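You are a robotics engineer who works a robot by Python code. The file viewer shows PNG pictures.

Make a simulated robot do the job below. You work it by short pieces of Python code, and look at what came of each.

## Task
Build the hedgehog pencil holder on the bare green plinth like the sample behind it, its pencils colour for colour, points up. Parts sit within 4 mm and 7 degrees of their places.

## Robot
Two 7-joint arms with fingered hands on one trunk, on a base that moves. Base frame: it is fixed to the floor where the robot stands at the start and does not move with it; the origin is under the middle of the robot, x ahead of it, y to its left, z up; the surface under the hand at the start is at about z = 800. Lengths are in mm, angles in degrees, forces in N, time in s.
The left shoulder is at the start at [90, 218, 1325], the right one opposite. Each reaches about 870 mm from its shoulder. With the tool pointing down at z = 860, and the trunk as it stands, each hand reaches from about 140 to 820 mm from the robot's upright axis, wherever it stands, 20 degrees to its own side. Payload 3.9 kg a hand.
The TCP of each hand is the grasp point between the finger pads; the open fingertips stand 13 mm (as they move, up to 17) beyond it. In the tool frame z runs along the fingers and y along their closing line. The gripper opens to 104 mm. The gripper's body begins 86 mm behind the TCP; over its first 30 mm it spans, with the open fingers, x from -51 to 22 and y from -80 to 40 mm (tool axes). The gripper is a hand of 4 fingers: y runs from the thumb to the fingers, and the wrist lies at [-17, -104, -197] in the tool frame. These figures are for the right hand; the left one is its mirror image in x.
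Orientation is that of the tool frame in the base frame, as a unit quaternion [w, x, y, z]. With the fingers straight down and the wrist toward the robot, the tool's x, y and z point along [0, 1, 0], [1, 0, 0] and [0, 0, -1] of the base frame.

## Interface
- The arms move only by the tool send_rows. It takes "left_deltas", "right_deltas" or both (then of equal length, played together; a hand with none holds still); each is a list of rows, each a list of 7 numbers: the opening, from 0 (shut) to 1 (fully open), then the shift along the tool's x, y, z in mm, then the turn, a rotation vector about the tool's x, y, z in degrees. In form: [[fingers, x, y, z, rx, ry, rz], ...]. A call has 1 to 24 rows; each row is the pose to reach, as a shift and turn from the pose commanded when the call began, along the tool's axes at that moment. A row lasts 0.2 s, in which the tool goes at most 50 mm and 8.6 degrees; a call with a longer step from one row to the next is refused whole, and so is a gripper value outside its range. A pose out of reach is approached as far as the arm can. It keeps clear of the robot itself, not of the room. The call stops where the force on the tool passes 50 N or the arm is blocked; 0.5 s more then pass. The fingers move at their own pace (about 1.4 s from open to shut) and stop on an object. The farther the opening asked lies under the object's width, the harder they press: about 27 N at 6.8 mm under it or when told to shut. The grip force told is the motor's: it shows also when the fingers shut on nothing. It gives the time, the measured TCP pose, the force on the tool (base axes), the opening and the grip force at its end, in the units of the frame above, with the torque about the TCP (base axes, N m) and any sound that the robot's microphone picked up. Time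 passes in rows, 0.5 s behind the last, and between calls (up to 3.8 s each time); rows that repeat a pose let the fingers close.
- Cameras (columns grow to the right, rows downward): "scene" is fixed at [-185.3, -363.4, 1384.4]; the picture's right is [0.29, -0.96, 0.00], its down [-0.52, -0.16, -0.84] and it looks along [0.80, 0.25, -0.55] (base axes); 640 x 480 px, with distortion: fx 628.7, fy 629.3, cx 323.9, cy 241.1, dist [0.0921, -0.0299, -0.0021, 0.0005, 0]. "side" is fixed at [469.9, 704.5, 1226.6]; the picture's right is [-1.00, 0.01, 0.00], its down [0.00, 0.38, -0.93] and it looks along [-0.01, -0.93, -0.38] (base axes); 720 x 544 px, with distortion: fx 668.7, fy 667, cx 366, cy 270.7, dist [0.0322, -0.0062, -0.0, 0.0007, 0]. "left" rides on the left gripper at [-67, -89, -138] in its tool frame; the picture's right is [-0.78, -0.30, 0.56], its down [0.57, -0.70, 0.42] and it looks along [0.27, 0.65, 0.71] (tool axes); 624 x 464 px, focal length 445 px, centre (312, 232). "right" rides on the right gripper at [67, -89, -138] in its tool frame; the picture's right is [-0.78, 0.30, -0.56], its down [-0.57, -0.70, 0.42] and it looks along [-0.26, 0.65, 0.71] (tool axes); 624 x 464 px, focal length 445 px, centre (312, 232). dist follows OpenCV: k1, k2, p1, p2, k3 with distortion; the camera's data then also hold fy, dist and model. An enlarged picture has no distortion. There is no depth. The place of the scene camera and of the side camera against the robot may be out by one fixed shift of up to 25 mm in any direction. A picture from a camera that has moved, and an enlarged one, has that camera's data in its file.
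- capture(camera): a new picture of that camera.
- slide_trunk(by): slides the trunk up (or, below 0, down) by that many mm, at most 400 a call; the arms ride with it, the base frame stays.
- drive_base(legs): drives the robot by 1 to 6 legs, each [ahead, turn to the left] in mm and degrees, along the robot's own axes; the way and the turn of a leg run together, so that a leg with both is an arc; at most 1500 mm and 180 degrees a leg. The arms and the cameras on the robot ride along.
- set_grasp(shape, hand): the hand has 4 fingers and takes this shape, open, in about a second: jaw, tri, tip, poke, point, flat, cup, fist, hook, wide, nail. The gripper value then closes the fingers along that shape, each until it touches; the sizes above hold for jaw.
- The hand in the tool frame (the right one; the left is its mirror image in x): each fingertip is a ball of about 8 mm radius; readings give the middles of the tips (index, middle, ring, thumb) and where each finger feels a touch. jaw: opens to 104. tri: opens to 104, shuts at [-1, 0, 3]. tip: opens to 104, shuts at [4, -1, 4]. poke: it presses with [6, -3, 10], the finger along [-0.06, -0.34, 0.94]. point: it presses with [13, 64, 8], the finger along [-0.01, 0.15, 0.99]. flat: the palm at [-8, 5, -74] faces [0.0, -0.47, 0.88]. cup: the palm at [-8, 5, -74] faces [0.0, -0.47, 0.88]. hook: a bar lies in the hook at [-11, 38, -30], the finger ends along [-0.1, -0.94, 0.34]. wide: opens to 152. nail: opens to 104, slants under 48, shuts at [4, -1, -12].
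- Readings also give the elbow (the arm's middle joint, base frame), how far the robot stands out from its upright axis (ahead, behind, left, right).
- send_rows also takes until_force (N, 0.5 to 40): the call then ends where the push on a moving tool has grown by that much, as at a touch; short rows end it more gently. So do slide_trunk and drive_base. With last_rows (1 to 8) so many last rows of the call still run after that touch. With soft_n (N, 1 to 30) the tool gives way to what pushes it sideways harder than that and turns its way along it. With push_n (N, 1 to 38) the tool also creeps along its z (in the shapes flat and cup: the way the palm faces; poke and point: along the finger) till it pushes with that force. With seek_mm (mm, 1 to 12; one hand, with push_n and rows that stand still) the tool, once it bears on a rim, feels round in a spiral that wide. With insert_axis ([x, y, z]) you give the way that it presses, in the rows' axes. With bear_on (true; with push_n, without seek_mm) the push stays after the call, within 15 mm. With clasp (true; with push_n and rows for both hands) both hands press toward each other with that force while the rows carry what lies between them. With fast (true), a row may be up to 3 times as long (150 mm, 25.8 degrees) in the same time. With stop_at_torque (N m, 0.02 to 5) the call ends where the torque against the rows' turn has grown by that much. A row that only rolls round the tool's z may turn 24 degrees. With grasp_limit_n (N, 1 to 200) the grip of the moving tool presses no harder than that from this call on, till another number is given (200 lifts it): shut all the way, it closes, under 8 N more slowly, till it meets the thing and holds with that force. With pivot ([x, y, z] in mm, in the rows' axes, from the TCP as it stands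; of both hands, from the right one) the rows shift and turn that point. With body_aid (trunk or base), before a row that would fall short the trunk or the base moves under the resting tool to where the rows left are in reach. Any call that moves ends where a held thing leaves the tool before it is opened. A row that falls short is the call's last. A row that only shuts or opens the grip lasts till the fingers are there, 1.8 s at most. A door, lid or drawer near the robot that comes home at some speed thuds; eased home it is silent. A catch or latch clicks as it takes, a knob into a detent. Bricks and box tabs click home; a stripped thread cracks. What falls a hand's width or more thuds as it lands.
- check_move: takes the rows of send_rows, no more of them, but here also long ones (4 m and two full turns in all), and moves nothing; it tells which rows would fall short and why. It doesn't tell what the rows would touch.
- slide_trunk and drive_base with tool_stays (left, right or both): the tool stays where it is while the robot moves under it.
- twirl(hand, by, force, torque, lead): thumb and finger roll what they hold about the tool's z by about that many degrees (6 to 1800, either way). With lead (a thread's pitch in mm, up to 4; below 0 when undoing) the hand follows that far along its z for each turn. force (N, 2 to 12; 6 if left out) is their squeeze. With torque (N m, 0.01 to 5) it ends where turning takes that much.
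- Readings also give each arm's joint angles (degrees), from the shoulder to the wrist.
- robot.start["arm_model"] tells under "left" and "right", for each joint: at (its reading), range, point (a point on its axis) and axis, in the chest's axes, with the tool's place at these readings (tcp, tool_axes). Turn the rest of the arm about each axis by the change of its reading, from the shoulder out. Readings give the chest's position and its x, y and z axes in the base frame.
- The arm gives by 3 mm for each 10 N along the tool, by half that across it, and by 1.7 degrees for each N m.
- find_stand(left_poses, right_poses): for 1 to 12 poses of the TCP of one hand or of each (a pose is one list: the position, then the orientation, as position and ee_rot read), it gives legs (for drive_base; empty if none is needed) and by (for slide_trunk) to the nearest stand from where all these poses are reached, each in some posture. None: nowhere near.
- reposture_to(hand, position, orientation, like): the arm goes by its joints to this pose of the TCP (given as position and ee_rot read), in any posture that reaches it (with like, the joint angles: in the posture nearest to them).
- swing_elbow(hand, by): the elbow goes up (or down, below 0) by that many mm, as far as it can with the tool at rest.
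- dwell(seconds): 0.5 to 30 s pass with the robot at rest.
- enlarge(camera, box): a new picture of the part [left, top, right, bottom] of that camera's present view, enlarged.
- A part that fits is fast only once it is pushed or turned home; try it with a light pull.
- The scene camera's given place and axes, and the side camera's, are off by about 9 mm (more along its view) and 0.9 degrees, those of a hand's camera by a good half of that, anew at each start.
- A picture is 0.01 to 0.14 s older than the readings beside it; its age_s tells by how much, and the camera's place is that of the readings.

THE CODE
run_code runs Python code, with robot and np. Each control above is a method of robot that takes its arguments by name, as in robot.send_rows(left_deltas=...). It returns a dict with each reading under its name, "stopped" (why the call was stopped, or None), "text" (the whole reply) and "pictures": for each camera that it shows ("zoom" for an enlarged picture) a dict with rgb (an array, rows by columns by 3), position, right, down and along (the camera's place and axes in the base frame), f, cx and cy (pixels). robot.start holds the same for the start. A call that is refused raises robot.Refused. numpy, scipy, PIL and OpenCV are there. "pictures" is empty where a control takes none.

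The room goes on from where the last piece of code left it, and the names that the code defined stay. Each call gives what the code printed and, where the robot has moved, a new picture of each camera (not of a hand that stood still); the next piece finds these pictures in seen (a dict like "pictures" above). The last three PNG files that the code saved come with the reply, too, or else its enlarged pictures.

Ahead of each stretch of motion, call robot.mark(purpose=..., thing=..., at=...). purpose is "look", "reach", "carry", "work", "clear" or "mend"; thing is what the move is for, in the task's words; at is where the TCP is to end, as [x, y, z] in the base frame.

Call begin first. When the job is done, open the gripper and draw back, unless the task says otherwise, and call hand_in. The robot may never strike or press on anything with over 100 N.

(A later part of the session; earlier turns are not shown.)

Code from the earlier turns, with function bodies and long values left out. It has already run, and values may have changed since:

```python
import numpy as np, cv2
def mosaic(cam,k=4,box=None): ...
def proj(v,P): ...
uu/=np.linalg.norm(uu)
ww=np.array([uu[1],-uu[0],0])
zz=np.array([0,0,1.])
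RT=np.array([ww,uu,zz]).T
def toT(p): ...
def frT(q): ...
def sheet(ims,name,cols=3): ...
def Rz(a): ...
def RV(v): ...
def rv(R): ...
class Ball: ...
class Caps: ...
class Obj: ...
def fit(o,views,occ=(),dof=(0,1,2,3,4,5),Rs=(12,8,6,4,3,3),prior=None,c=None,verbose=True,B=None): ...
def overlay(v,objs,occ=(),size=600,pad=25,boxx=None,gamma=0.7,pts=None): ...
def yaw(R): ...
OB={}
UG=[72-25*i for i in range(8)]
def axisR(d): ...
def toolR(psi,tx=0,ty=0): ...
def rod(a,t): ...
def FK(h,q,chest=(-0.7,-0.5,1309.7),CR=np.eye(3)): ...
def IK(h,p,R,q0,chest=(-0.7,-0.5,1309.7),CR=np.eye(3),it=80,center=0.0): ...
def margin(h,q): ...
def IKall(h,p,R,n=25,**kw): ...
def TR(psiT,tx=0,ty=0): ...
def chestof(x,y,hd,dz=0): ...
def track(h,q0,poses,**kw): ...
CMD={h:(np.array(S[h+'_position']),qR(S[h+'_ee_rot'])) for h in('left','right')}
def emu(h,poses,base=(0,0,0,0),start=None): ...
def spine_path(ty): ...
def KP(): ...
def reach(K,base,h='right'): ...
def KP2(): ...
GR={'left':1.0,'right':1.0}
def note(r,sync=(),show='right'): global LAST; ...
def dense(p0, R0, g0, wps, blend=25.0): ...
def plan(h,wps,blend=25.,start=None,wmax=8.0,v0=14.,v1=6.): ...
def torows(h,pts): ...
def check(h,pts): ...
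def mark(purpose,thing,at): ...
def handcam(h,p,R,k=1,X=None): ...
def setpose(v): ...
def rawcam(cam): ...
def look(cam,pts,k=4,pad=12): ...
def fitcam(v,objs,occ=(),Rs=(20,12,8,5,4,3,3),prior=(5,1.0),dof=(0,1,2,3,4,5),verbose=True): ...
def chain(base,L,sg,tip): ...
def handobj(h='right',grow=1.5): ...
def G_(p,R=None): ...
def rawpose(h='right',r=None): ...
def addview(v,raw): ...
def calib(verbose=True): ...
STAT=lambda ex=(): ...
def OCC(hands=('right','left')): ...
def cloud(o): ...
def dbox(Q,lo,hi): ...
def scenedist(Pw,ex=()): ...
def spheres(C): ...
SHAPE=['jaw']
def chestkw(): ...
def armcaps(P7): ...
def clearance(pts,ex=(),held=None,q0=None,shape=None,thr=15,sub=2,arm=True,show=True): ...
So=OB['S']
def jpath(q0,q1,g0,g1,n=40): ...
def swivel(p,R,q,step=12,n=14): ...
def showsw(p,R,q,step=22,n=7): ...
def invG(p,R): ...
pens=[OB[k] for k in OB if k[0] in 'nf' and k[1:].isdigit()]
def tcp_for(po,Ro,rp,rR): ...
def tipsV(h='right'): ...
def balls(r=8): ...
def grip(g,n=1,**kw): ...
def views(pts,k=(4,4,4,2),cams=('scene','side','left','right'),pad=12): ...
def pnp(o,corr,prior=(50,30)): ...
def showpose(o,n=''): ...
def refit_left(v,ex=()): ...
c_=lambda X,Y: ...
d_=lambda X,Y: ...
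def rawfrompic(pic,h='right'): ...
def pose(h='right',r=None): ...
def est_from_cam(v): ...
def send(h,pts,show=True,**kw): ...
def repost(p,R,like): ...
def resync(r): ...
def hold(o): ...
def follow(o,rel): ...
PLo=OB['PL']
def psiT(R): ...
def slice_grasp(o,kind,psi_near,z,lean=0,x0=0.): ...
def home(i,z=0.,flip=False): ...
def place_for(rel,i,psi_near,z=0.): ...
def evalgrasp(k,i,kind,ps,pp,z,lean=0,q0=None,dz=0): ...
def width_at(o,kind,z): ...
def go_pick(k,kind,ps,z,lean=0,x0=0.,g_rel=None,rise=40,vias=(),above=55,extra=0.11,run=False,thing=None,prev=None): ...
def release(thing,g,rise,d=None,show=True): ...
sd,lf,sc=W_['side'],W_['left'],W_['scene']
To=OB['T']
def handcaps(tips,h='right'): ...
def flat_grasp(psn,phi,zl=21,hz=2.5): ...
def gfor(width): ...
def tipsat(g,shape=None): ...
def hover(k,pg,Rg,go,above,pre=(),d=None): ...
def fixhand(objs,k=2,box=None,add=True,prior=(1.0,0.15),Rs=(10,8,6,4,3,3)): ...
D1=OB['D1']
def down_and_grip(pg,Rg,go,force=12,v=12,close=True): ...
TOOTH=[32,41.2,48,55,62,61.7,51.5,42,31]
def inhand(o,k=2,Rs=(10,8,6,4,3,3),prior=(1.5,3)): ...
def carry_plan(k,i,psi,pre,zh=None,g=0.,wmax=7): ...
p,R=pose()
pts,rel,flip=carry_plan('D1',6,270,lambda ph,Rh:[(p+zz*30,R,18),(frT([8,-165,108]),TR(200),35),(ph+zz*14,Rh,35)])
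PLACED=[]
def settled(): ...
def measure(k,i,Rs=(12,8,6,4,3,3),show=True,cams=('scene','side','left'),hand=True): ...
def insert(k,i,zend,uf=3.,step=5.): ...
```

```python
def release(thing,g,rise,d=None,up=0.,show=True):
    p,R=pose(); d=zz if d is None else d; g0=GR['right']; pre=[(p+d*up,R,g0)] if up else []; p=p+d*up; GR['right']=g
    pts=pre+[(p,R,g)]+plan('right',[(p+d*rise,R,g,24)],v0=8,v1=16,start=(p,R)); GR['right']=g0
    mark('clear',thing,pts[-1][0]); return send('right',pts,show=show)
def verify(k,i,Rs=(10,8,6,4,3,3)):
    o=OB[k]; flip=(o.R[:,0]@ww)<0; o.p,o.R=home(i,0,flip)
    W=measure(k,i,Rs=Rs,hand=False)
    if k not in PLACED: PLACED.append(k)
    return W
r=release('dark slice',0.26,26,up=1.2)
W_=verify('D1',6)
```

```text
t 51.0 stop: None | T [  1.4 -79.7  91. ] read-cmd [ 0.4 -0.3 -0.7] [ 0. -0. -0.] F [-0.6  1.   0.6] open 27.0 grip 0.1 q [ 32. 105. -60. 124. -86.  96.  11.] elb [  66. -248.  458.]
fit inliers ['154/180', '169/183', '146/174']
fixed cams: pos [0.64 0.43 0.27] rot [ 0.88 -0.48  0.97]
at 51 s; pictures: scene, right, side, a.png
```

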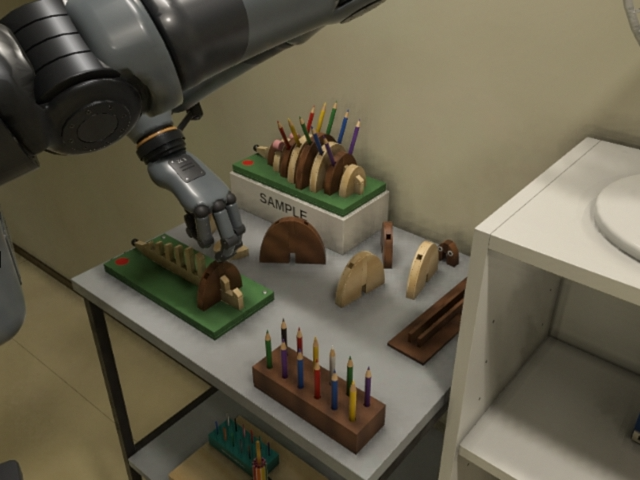

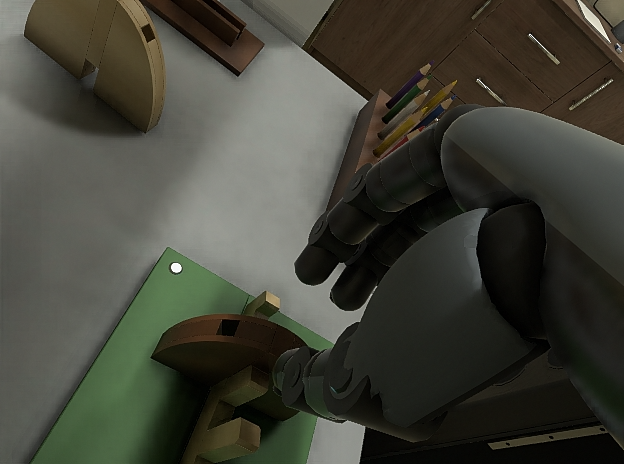

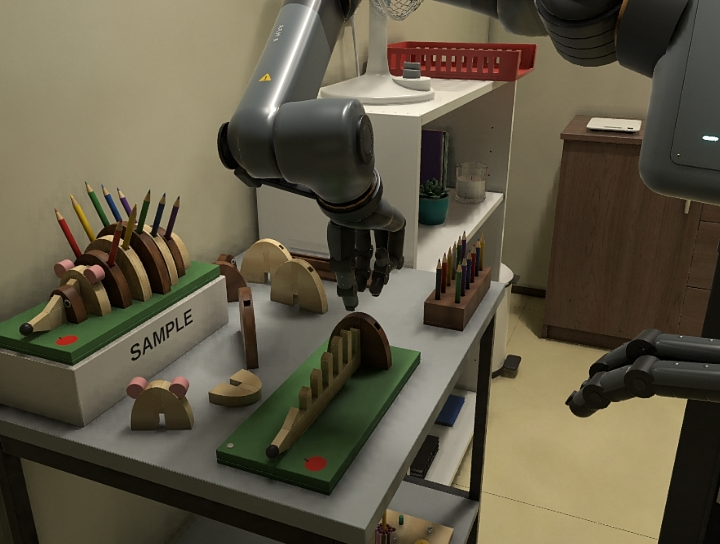

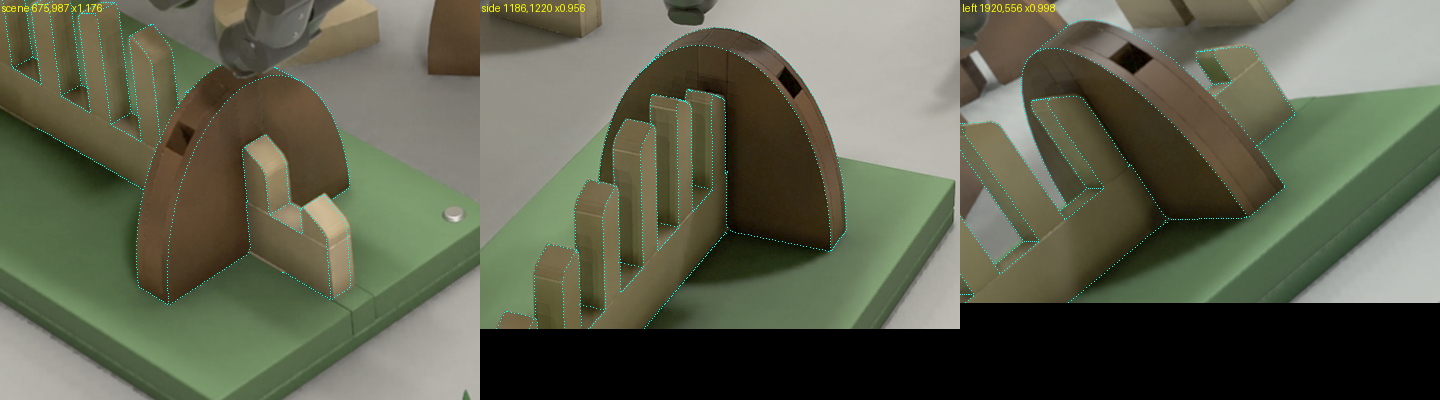

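```python
pg,Rg=flat_grasp(262,22,zl=21)
mark('mend','tail slice, lying on its side',pg)
r=robot.set_grasp(shape='tip',hand='right'); note(r,show=None); SHAPE[0]='tip'; GR['right']=1.0; print(r['right_fingertips'])
go=gfor(52)+0.13; print(go)
p,R=pose(); pts=hover('T',pg,Rg,go,30,pre=[(frT([70,-10,95]),TR(264,0,16),go)])
```

```text
[[12.3, 57.5, 2.8], [-11.5, -4.1, -42.6], [-29.6, -7.6, -53.2], [0.3, -58.9, 0.6]]
0.6236425855513308
7 rows; every row is in reach
clear: [(0.1, 'table', 't2', 7), (5.2, 'T', 'i2', 7), (5.5, 'PL', 'r0', 7), (12.3, 'S', 'palm', 7), (14.8, 'G', 'i2', 7), (19.6, 'E', 't2', 7)] margin 8 q [  38.   75.  -65.   92. -111.  104.   21.] elbT [  78. -157.  343.]
at 52 s; pictures: scene, right, side
```

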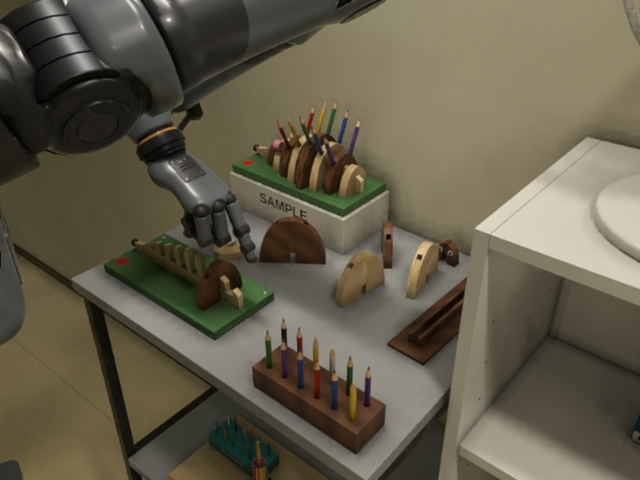

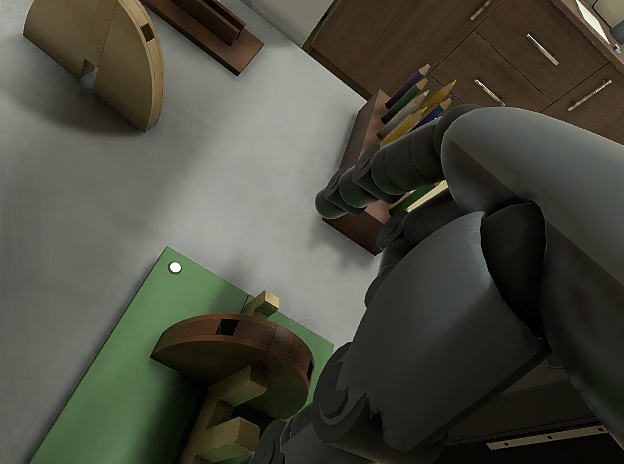

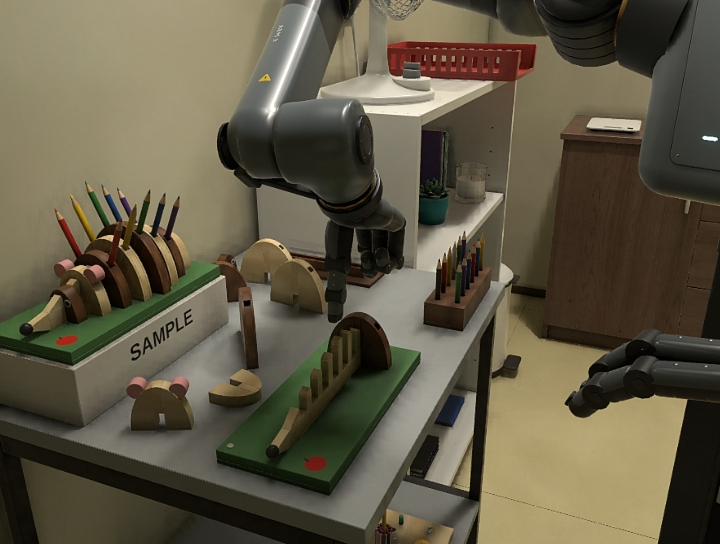

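```python
TIPTAB={'G':[0,0.22,0.636,1.0],'A':np.array([[[6.8,3,4],[-11.5,-4,-50],[-29.5,-5,-60],[0,-4,2]],[[8.2,15.4,2.7],[-11.5,-4,-47],[-30,-7,-55],[0.8,-15.1,2.2]],[[10.9,41.5,4.2],[-11.5,-4,-45],[-30.2,-6.9,-53.7],[-0.5,-42,2.9]],[[12.3,57.5,2.8],[-11.5,-4.1,-42.6],[-29.6,-7.6,-53.2],[0.3,-58.9,0.6]]])}
_tipsat=tipsat
def tipsat(g,shape=None):
    if (shape or SHAPE[0])!='tip': return _tipsat(g,shape)
    return np.array([[np.interp(g,TIPTAB['G'],TIPTAB['A'][:,i,j]) for j in range(3)] for i in range(4)])
def pinchframe(ti,tt):
    y=np.array(ti,float)-tt; y/=np.linalg.norm(y); x=np.cross(y,[0,0,1.]); x/=np.linalg.norm(x); return (np.array(ti,float)+tt)/2,np.array([x,y,np.cross(x,y)]).T
def flat_grasp2(phi,zl,hz,ti,tt):
    c,Rp=pinchframe(ti,tt); R=TR(yaw(RT.T@To.R)+360,0,phi)@Rp.T; return To.W([0,0,zl])+zz*hz-R@c,R
t_=tipsat(gfor(52)); pg,Rg=flat_grasp2(22,20,3.0,t_[0],t_[3]); print(psiT(Rg))
rel=(Rg.T@(To.p-pg),Rg.T@To.R)
for f in(False,True):
    ph,Rh=tcp_for(*home(7,0,f),*rel)
    if Rh[:,2]@uu>0: print(f,psiT(Rh)); clearance([(ph,Rh,0.55)],ex=('T',),q0=[-17,109,-77,111,29,73,-80],thr=25)
pts=hover('T',pg,Rg,go,28,pre=[(frT([70,-10,95]),TR(264,0,16),go)])
r=send('right',pts); print(r['right_fingertips'])
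```

```text
254.2835002804121
True 177.52037666885093
clear: [(-0.8, 'table', 'cam', 0), (10.7, 'PL', 't2', 0), (12.3, 'D1', 'i2', 0), (15.8, 'S', 'm1', 0)] margin 37 q [-17. 105. -77. 107.  29.  78. -73.] elbT [  52. -300.  443.]
7 rows; every row is in reach
clear: [(1.5, 'table', 'i2', 7), (4.3, 'PL', 'r0', 7), (6.5, 'T', 't2', 7), (9.9, 'S', 'palm', 7), (16.8, 'E', 't2', 7), (18.5, 'G', 'i2', 7)] margin 8 q [  38.   75.  -64.   90. -106.  102.   26.] elbT [  78. -159.  343.]
t 57.0 stop: None | T [98.5 20.6 23.8] read-cmd [-1.2  0.2  0.9] [-0.2  0.3  0.1] F [-1.2  0.6 -0.6] open 65.1 grip 0.0 q [  38.   78.  -62.   93. -104.  105.   26.] elb [  81. -166.  354.]
[[10.3, 37.2, 4.7], [-11.2, -3.5, -45.7], [-29.6, -7.6, -53.2], [0.2, -40.8, 2.6]]
at 57 s; pictures: scene, right, side
```

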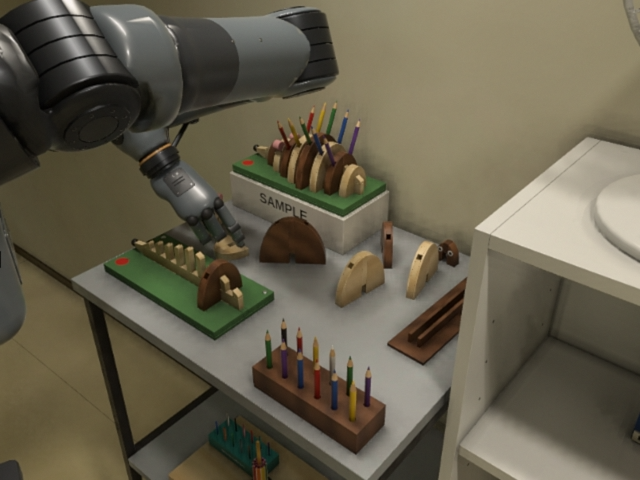

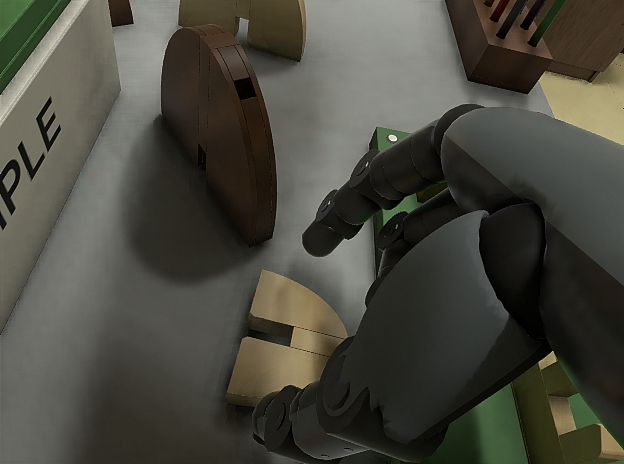

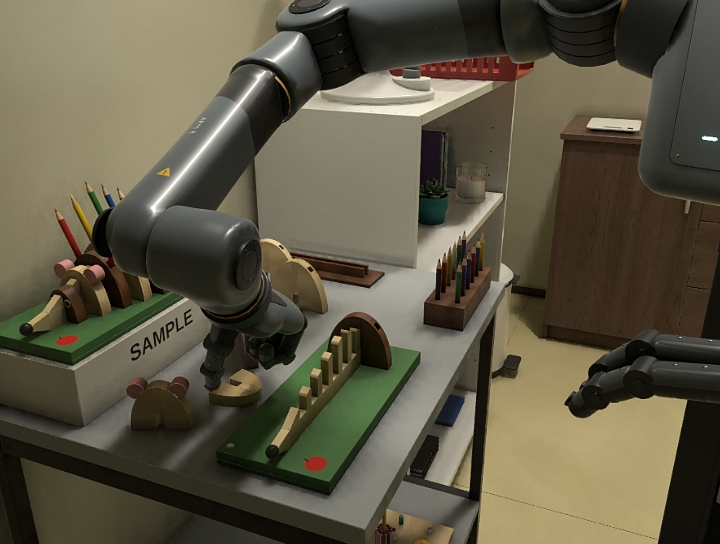

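```python
TIPTAB['G']=[0,0.22,0.624,1.0]; TIPTAB['A'][2]=r['right_fingertips']
v=fixhand([To,OB['G'],OB['L1'],PLo,So]+pens)
fit(To,[v,sd,sc],OCC(),dof=(0,1,2,5),Rs=(4,3,3)); print(toT(To.p))
t_=tipsat(gfor(52)); print(t_[[0,3]]); pg,Rg=flat_grasp2(22,20,3.2,t_[0],t_[3])
clearance([(pg,Rg,go)],thr=12)
r=down_and_grip(pg,Rg,go,v=8,close=False)
tv=pose()[0]+np.array(r['right_fingertips'])@pose()[1].T; print(To.L(tv[[0,3]]))
W_=views(list(tv[[0,3]])+[To.W([0,0,46]),To.p],k=(6,6,6,2),cams=('scene','side','left'),pad=8); bb=Obj([Ball(t,7.7) for t in np.array(r['right_fingertips'])[[0,3]]],*pose())
sheet([overlay(v,[To,bb],[],600,gamma=0.5,pad=50) for v in W_.values()],'a.png',3)
```

```text
cam right inl 580/904 dp [1.24 1.3  0.99] dR [ 0.02  0.32 -0.09]
   tcp fix [0.27 1.41 1.14]
fit inliers ['122/148', '110/160', '84/117']
[124.75  16.32  -8.74]
[[  9.62  30.17   4.05]
 [  0.39 -32.51   2.47]]
clear: [(1.4, 'table', 'i2', 0), (4.5, 'T', 'i2', 0), (5.0, 'PL', 'r0', 0), (10.2, 'S', 'palm', 0)] margin 12 q [  37.   75.  -63.   89. -107.  103.   26.] elbT [  78. -158.  341.]
t 58.5 stop: None | T [98.9 19.3 -4.5] read-cmd [-0.7 -0.7 -1.6] [ 0.5 -0.5  0.1] F [-0.1 -0.4  0.5] open 68.1 grip 0.0 q [  37.   75.  -63.   90. -107.  103.   26.] elb [  79. -162.  344.]
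    right_touch : [None, None, None, [-6.2, -45.3, 12.1]]
[[ 40.52   2.06  20.84]
 [-40.04   4.27  18.41]]
at 59 s; pictures: scene, right, side, a.png
```

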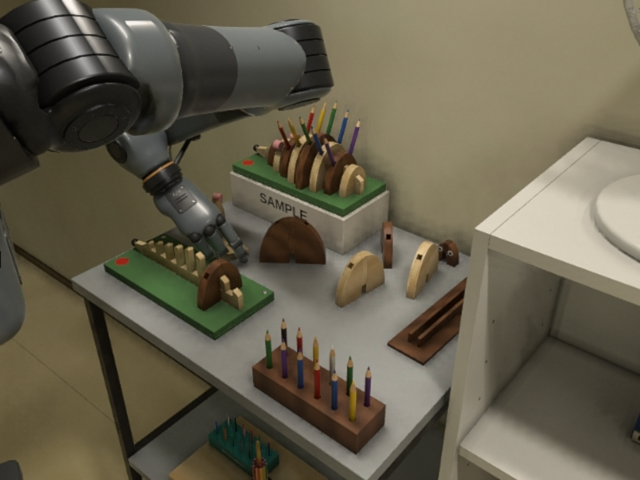

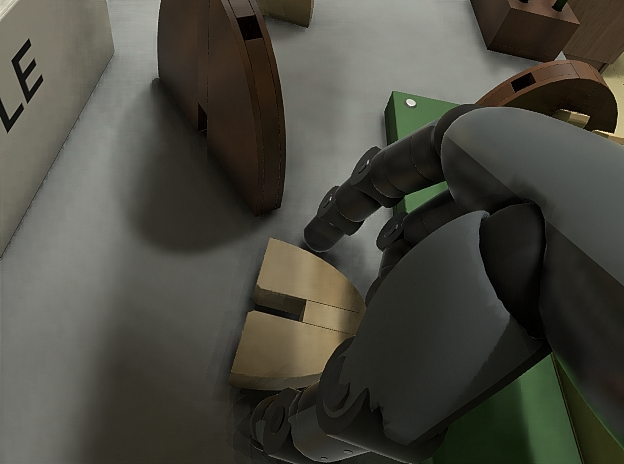

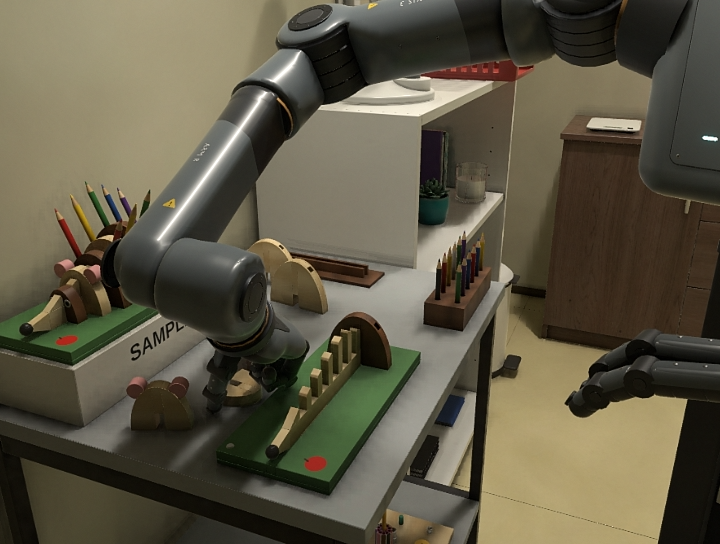

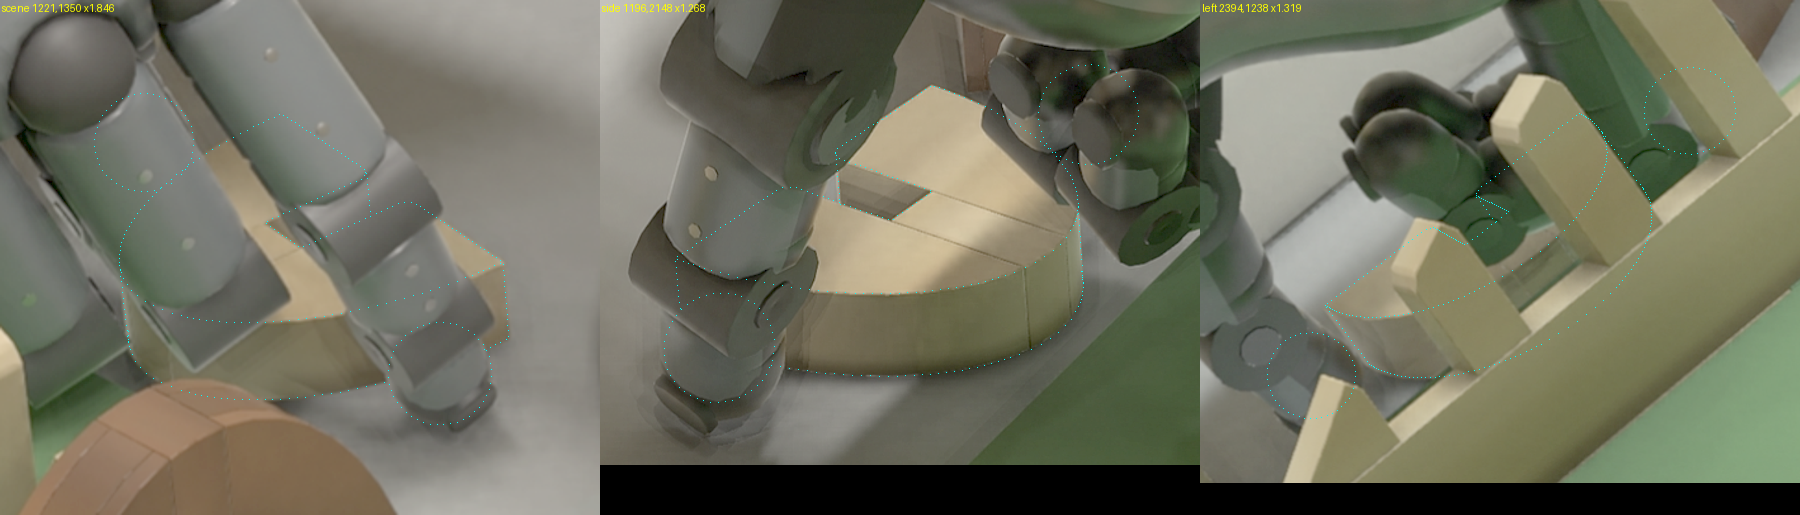

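```python
r=grip(0.0,1,grasp_limit_n=8)
v=inhand(To); print(toT(To.p),(To.R.T@RT).round(3))
tv=pose()[0]+np.array(r['right_fingertips'])@pose()[1].T; print(To.L(tv[[0,3]]))
overlay(v,[To],OCC(),600,gamma=0.6,pad=80).save('a.png')
```

```text
t 59.2 stop: None | T [98.9 19.3 -4.5] read-cmd [-0.5 -0.6 -1.3] [ 0.4 -0.5  0.2] F [-0.   0.1  1.2] open 59.6 grip 0.2 q [  37.   75.  -63.   90. -107.  103.   26.] elb [  79. -162.  344.]
    right_touch : [[4.7, 36.9, 12.7], None, None, [-6.0, -42.8, 12.2]]
   tips [[9.2, 33.9, 5.3], [-11.2, -3.5, -45.7], [-29.6, -7.6, -53.2], [0.9, -38.8, 2.7]]
fit inliers ['131/147']
[125.4   15.82  -8.74] [[-0.13 -0.99  0.02]
 [ 0.    0.02  1.  ]
 [-0.99  0.13 -0.  ]]
[[ 35.02   1.05  21.2 ]
 [-38.12   3.95  19.3 ]]
at 59 s; pictures: scene, right, side, a.png
```

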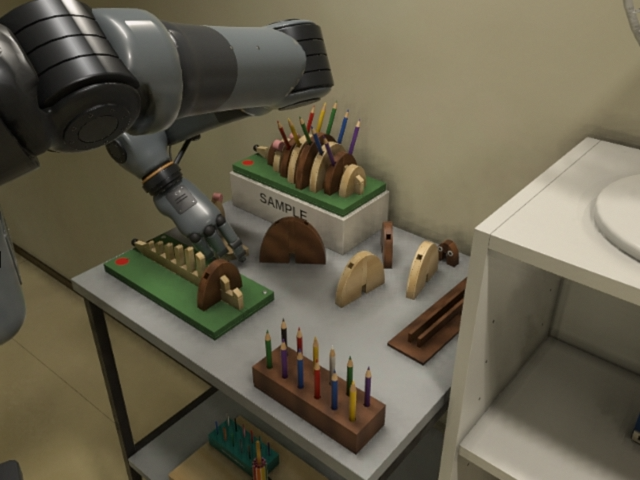

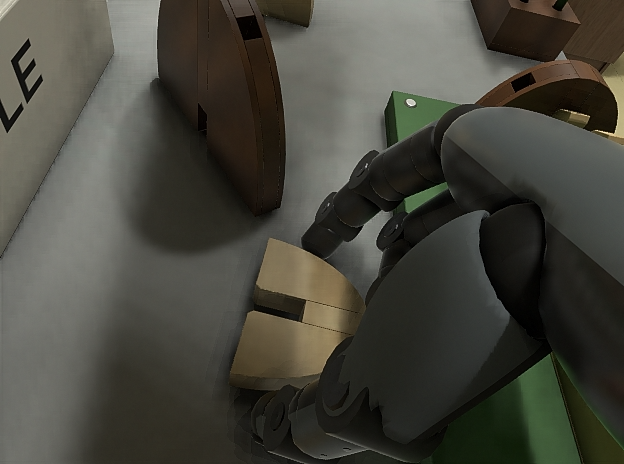

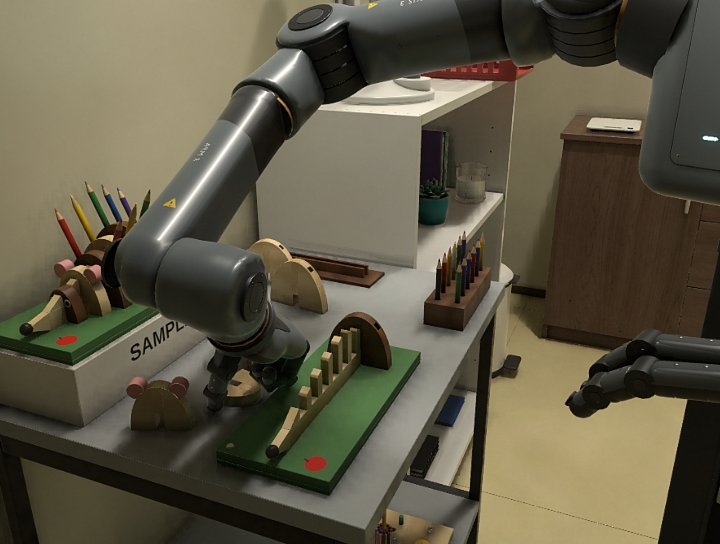

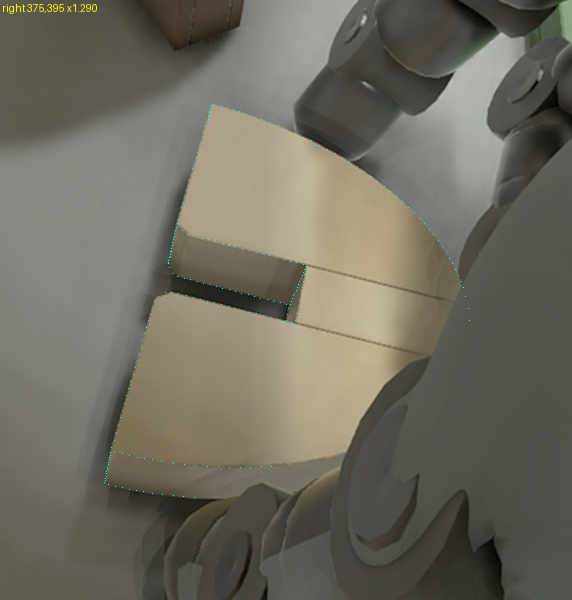

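```python
p,R=pose(); r=send('right',[(p+zz*1.1,R,0.)]*4,grasp_limit_n=8); print(r['right_fingertips'])
v=inhand(To); print(toT(To.p),(To.R.T@RT).round(3))
tv=pose()[0]+np.array(r['right_fingertips'])@pose()[1].T; print(To.L(tv[[0,3]]))
overlay(v,[To],OCC(),500,gamma=0.6,pad=80).save('a.png')
```

```text
t 60.5 stop: None | T [98.9 19.3 -3.4] read-cmd [-0.5 -0.4 -2.1] [0.2 0.  0.1] F [0.3 0.3 1.2] open 45.4 grip 7.8 q [  37.   75.  -63.   90. -107.  103.   26.] elb [  78. -161.  342.]
    right_touch : [[10.1, 20.8, 5.3], None, None, [1.2, -33.5, 4.6]]
[[8.8, 26.1, 3.9], [-11.0, -2.7, -52.1], [-30.2, -7.3, -59.9], [-1.4, -37.1, 3.3]]
fit inliers ['123/174']
[125.75  14.96 -13.08] [[-0.1  -0.99 -0.05]
 [-0.02 -0.05  1.  ]
 [-0.99  0.1  -0.01]]
[[ 25.11  10.02  22.27]
 [-38.73   5.55  20.43]]
at 61 s; pictures: scene, right, side, a.png
```

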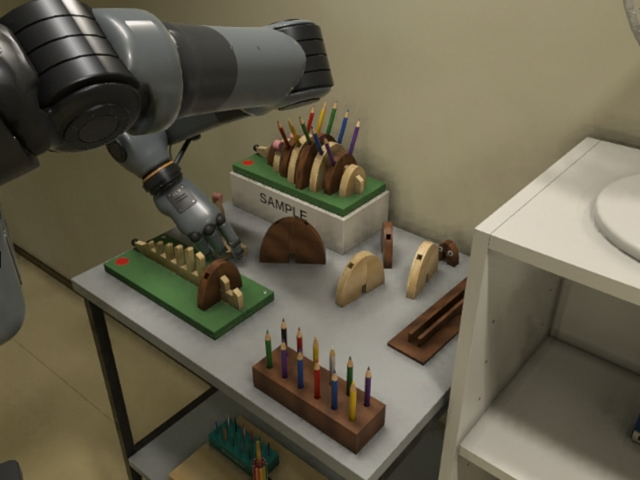

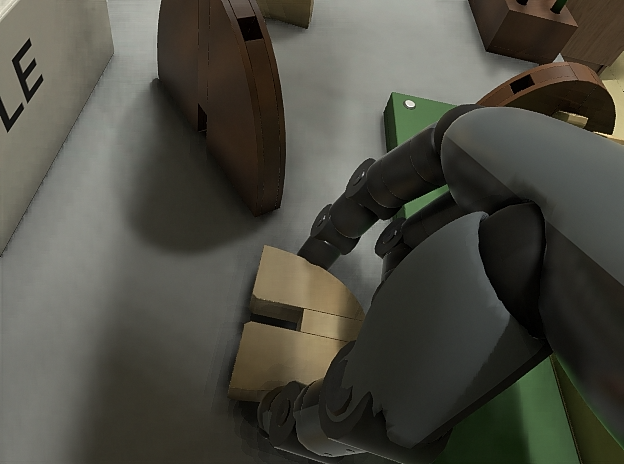

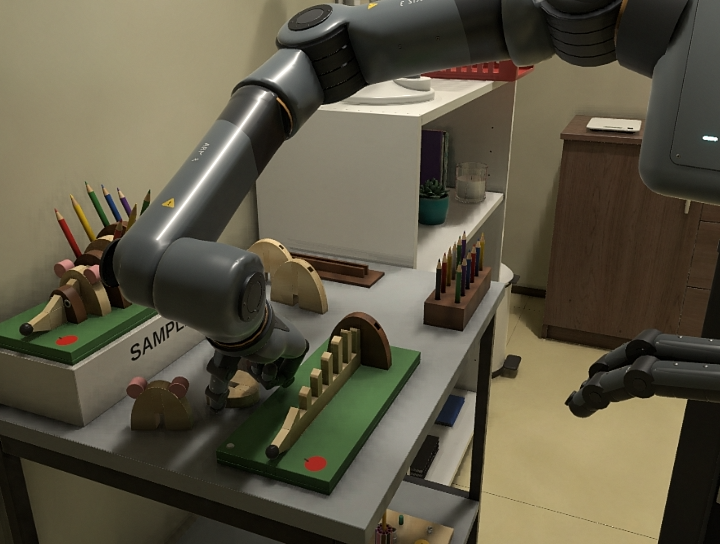

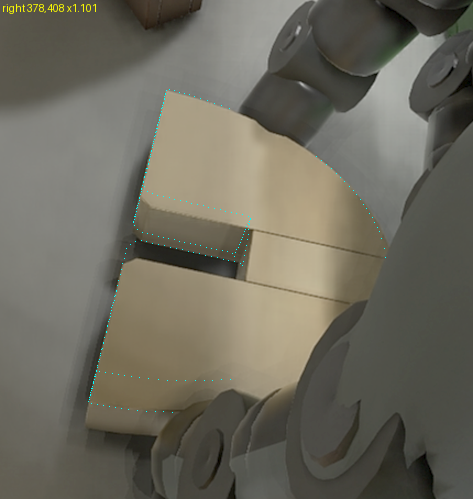

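```python
def score(info): return sum(int(s.split('/')[0]) for s in info if s!='-')
def multifit(o,vs,starts,**kw):
    best=None; p0,R0=o.p.copy(),o.R.copy(); occ=OCC()
    for dp,dr in starts:
        c=kw.get('c',np.zeros(3)); cw=p0+R0@c; o.R=R0@RV(dr); o.p=cw+R0@np.array(dp,float)-o.R@c
        inf=fit(o,vs,occ,verbose=False,**kw); s=score(inf)
        if best is None or s>best[0]: best=(s,o.p.copy(),o.R.copy(),inf)
    o.p,o.R=best[1],best[2]; print('multifit',best[3])
To.R=TR(yaw(RT.T@To.R))[:,[1,2,0]]*[1,-1,-1]; print((To.R.T@RT).round(2),np.linalg.det(To.R)); To.p=frT([125.3,21,-8.6])
W_=views([To.W([x,0,z]) for x in(-30,30) for z in(0,46)],cams=('scene','side'))
multifit(To,[v]+list(W_.values()),[((dx,0,0),(0,0,0)) for dx in(-2,0,2)],c=np.array([0,0,20.]),prior=(2,3)); print(toT(To.p),(To.R.T@RT).round(3))
tv=pose()[0]+np.array(r['right_fingertips'])@pose()[1].T; print(To.L(tv[[0,3]]))
overlay(v,[To],OCC(),500,gamma=0.6,pad=80).save('a.png')
rel=hold(To); p,R=pose()
ph,Rh=tcp_for(*home(7,48,True),*rel); print(toT(ph),psiT(Rh),Rh[:,2]@RT)
Rm=R@RV(0.5*rv(R.T@Rh))
wps=[(p+zz*45,R,0.,16),(frT([75,-20,115]),R@RV(0.3*rv(R.T@Rh)),0.,35),(frT([20,-110,120]),R@RV(0.8*rv(R.T@Rh)),0.,35),(ph+zz*22-uu*4,Rh,0.,30),(ph,Rh,0.,14)]
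pts=plan('right',wps,v0=5,wmax=7.5); print(len(pts),check('right',pts)); clearance([(a,b,0.5) for a,b,c in pts[3:]],held=('T',)+rel,thr=30)
```

```text
[[-0.09 -1.    0.  ]
 [ 0.    0.    1.  ]
 [-1.    0.09  0.  ]] 1.0
multifit ['149/171', '22/50', '45/84']
[126.11  19.9   -8.05] [[-0.1  -0.99  0.03]
 [-0.01  0.03  1.  ]
 [-0.99  0.1  -0.01]]
[[ 30.64   2.71  22.22]
 [-33.35   3.51  20.38]]
[  -3.26 -107.89   75.07] 176.39056900493455 [-0.01  0.93 -0.36]
26 every row is in reach
clear: [(10.0, 'S', 'HELD', 22), (10.3, 'D1', 'HELD', 22)] margin 11 q [  27.  114. -122.  114.   26.   81.  -72.] elbT [  42. -295.  485.]
at 61 s; pictures: scene, side, a.png
```

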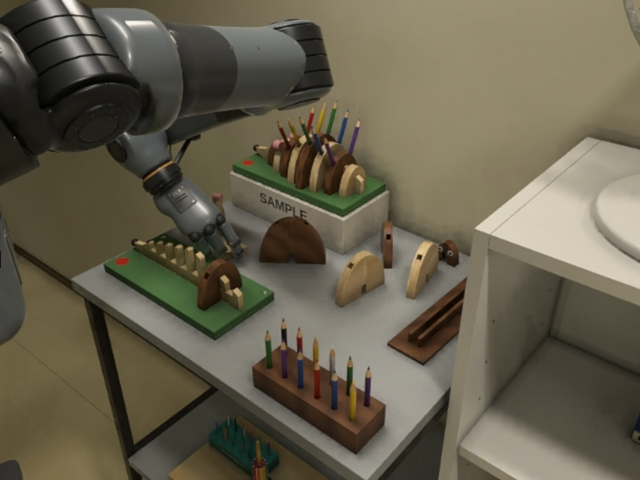

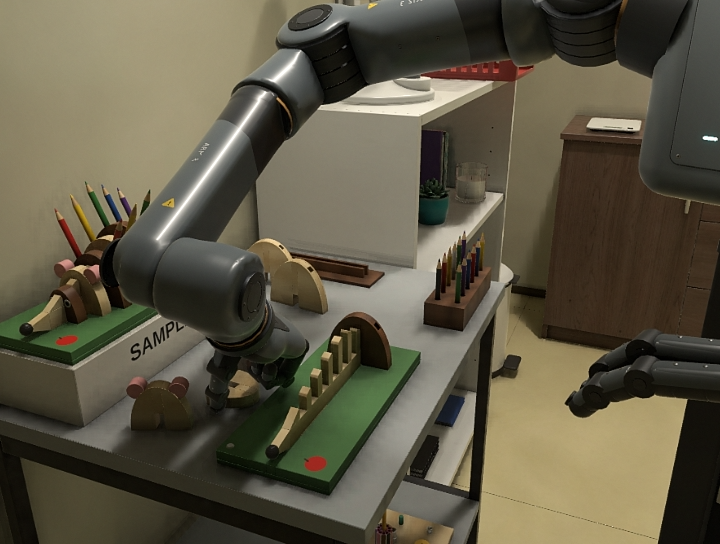

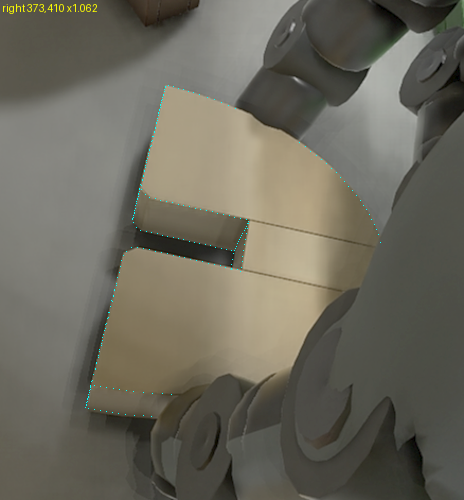

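```python
mark('carry','tail slice',tcp_for(*home(7,6,True),*rel)[0])
pts=plan('right',[(p+zz*50,R,0.,16)],v0=4,v1=12); r=send('right',pts); follow(To,rel)
R_=To.R.copy(); v=inhand(To); print('turned in hand',rv(R_.T@To.R).round(1))
overlay(v,[To],OCC(),400,gamma=0.6,pad=80).save('a.png')
```

```text
t 61.8 stop: None | T [98.8 19.2 46.4] read-cmd [-0.6 -1.1 -1. ] [ 0.1 -0.1  0.1] F [ 0.2 -0.8  0.2] open 45.4 grip 8.2 q [  39.   80.  -61.   95. -103.  107.   26.] elb [  84. -172.  366.]
    right_touch : [[9.7, 21.5, 4.3], None, None, [1.2, -30.8, 2.7]]
fit inliers ['160/171']
turned in hand [-0.2  0.7 -0.1]
at 62 s; pictures: scene, right, side, a.png
```

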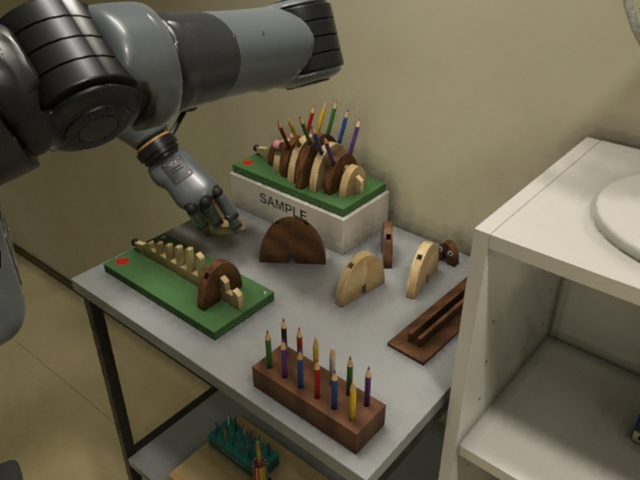

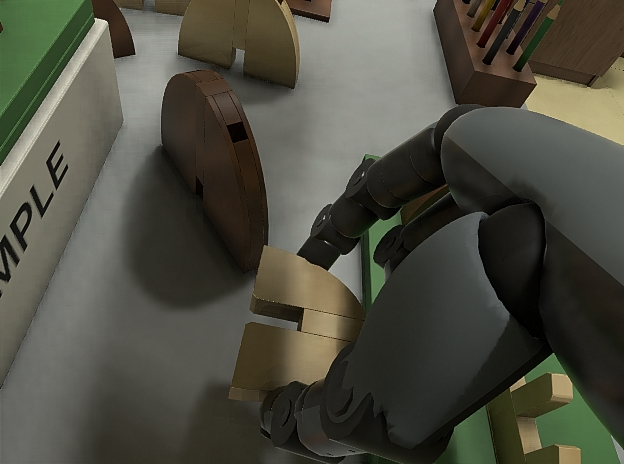

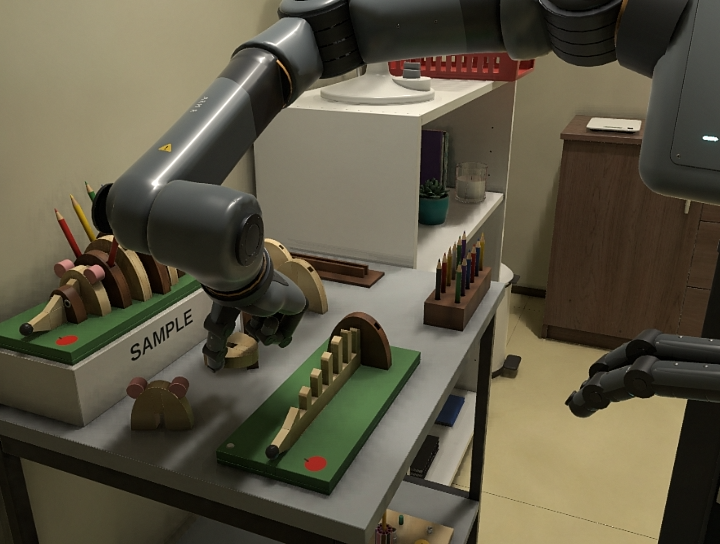

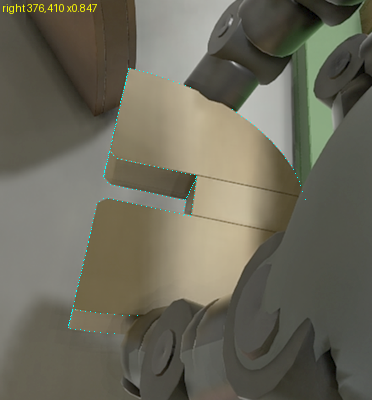

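```python
def safe(pts,minclear,**kw):
    c=check('right',pts); print(len(pts),'rows;',c); return c.startswith('every')
rel=hold(To); p,R=pose(); ph,Rh=tcp_for(*home(7,48,True),*rel); ph=ph-uu*3; d_=rv(R.T@Rh)
wps=[(frT([80,-15,112]),R@RV(0.22*d_),0.,35),(frT([25,-110,122]),R@RV(0.8*d_),0.,35),(ph+zz*22-uu*5,Rh,0.,30),(ph,Rh,0.,14)]
pts=plan('right',wps,v0=10,wmax=7.5); clearance([(a,b,0.5) for a,b,c in pts],held=('T',)+rel,thr=30)
if safe(pts,0):
    r=send('right',pts); follow(To,rel); W_=measure('T',7)
    rel=hold(To)
    for z in(8,5,2): clearance([tcp_for(*home(7,z,True),*rel)+(0.55,)],ex=('T',),thr=20)
```

```text
clear: [(11.6, 'S', 'HELD', 23), (13.3, 'D1', 'HELD', 23)] margin 9 q [  27.  114. -123.  113.   26.   82.  -71.] elbT [  42. -295.  485.]
24 rows; every row is in reach
t 67.1 stop: None | T [  -3.7 -110.5   74.5] read-cmd [-1.2 -1.4 -1.4] [-0.1 -0.2  0.4] F [0.6 0.1 0.1] open 45.1 grip 7.9 q [  27.  114. -123.  114.   26.   82.  -71.] elb [  43. -296.  483.]
    right_touch : [[9.5, 21.1, 5.0], None, None, [2.7, -31.3, 4.4]]
fit inliers ['23/40', '126/147', '122/138']
fixed cams: pos [-2.31 -2.95 46.49] rot [0.08 1.19 0.25]
cam right inl 469/784 dp [ 0.49 -0.64 -0.44] dR [-0.02  0.06  0.42]
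fit inliers ['23/37', '121/147', '127/138', '99/144']
all cams: pos [-2.44 -2.93 46.35] rot [0.3  1.37 0.2 ] tcp fix [-0.6 -1.2 -0.4]
clear: [(6.8, 'table', 'cam', 0), (12.9, 'D1', 'i2', 0), (19.2, 'PL', 't2', 0)] margin 23 q [  27.  106. -124.  109.   30.   81.  -75.] elbT [  57. -282.  452.]
clear: [(3.8, 'table', 'cam', 0), (12.9, 'D1', 'i2', 0), (16.2, 'PL', 't2', 0)] margin 23 q [  27.  106. -124.  108.   30.   81.  -75.] elbT [  58. -281.  449.]
clear: [(0.8, 'table', 'cam', 0), (12.8, 'D1', 'i2', 0), (13.2, 'PL', 't2', 0), (19.6, 'S', 'm1', 0)] margin 23 q [  27.  105. -124.  108.   30.   81.  -76.] elbT [  59. -280.  446.]
at 67 s; pictures: scene, right, side, a.png
```

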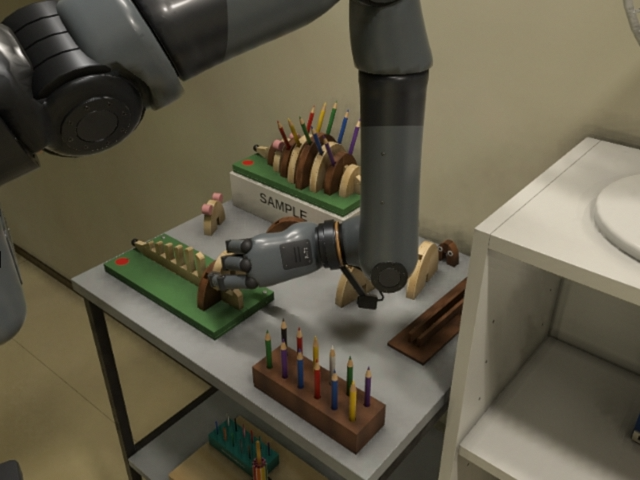

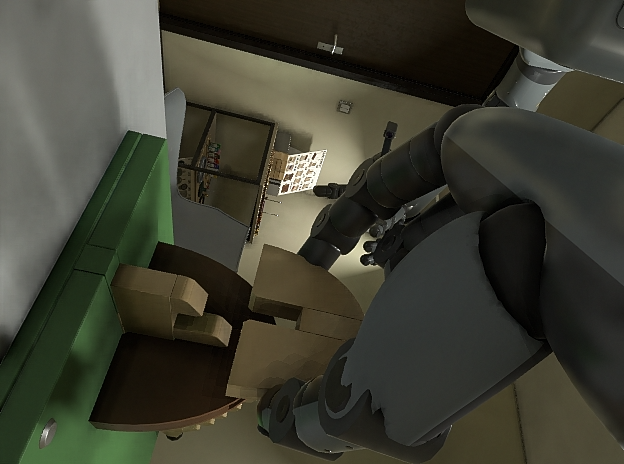

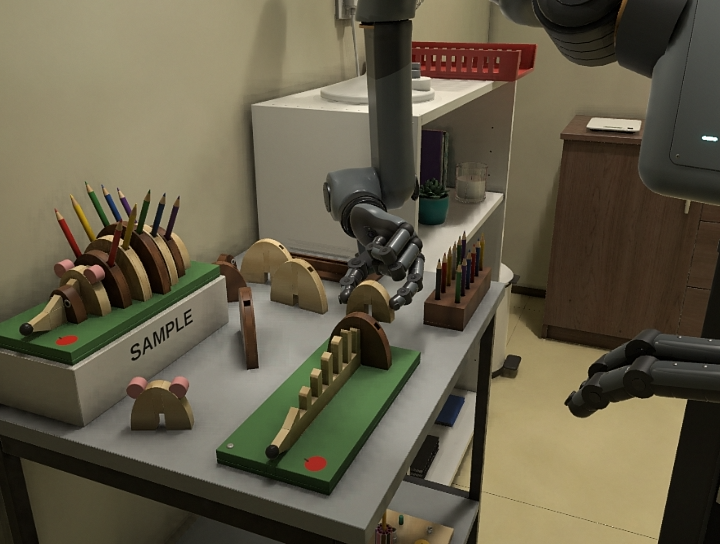

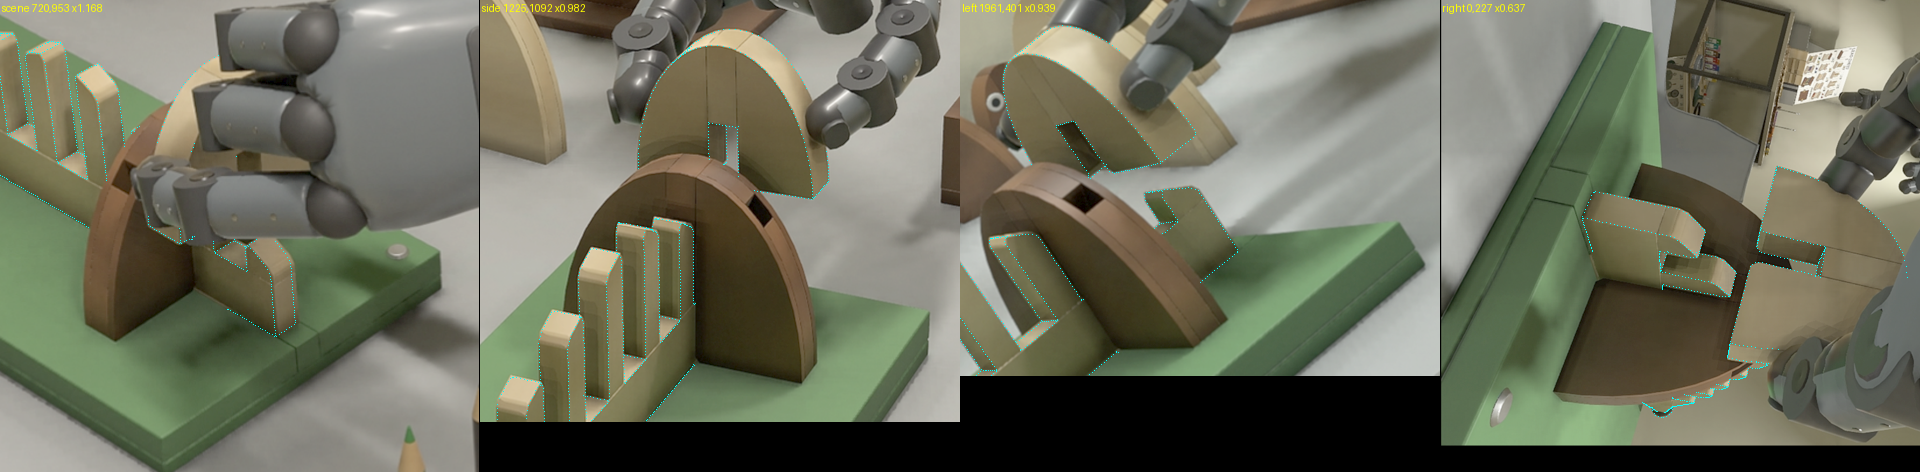

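```python
r=insert('T',7,6.0)
W_=measure('T',7,Rs=(6,4,3,3),hand=False)
```

```text
t 69.7 stop: None | T [  -3.  -108.4   33.2] read-cmd [ 1.6  0.3 -2.4] [ 0.   0.  -0.6] F [-0.3 -0.  -0.6] open 45.1 grip 8.0 q [  26.  106. -123.  109.   30.   80.  -76.] elb [  57. -285.  449.]
    right_touch : [[10.0, 20.7, 4.2], None, None, [3.5, -31.7, 4.5]]
   slice z [   0.4 -103.     5.5]
fit inliers ['23/29', '25/25', '69/72']
fixed cams: pos [1.1  0.57 5.66] rot [-0.02 -1.    0.35]
at 70 s; pictures: scene, right, side, a.png
```

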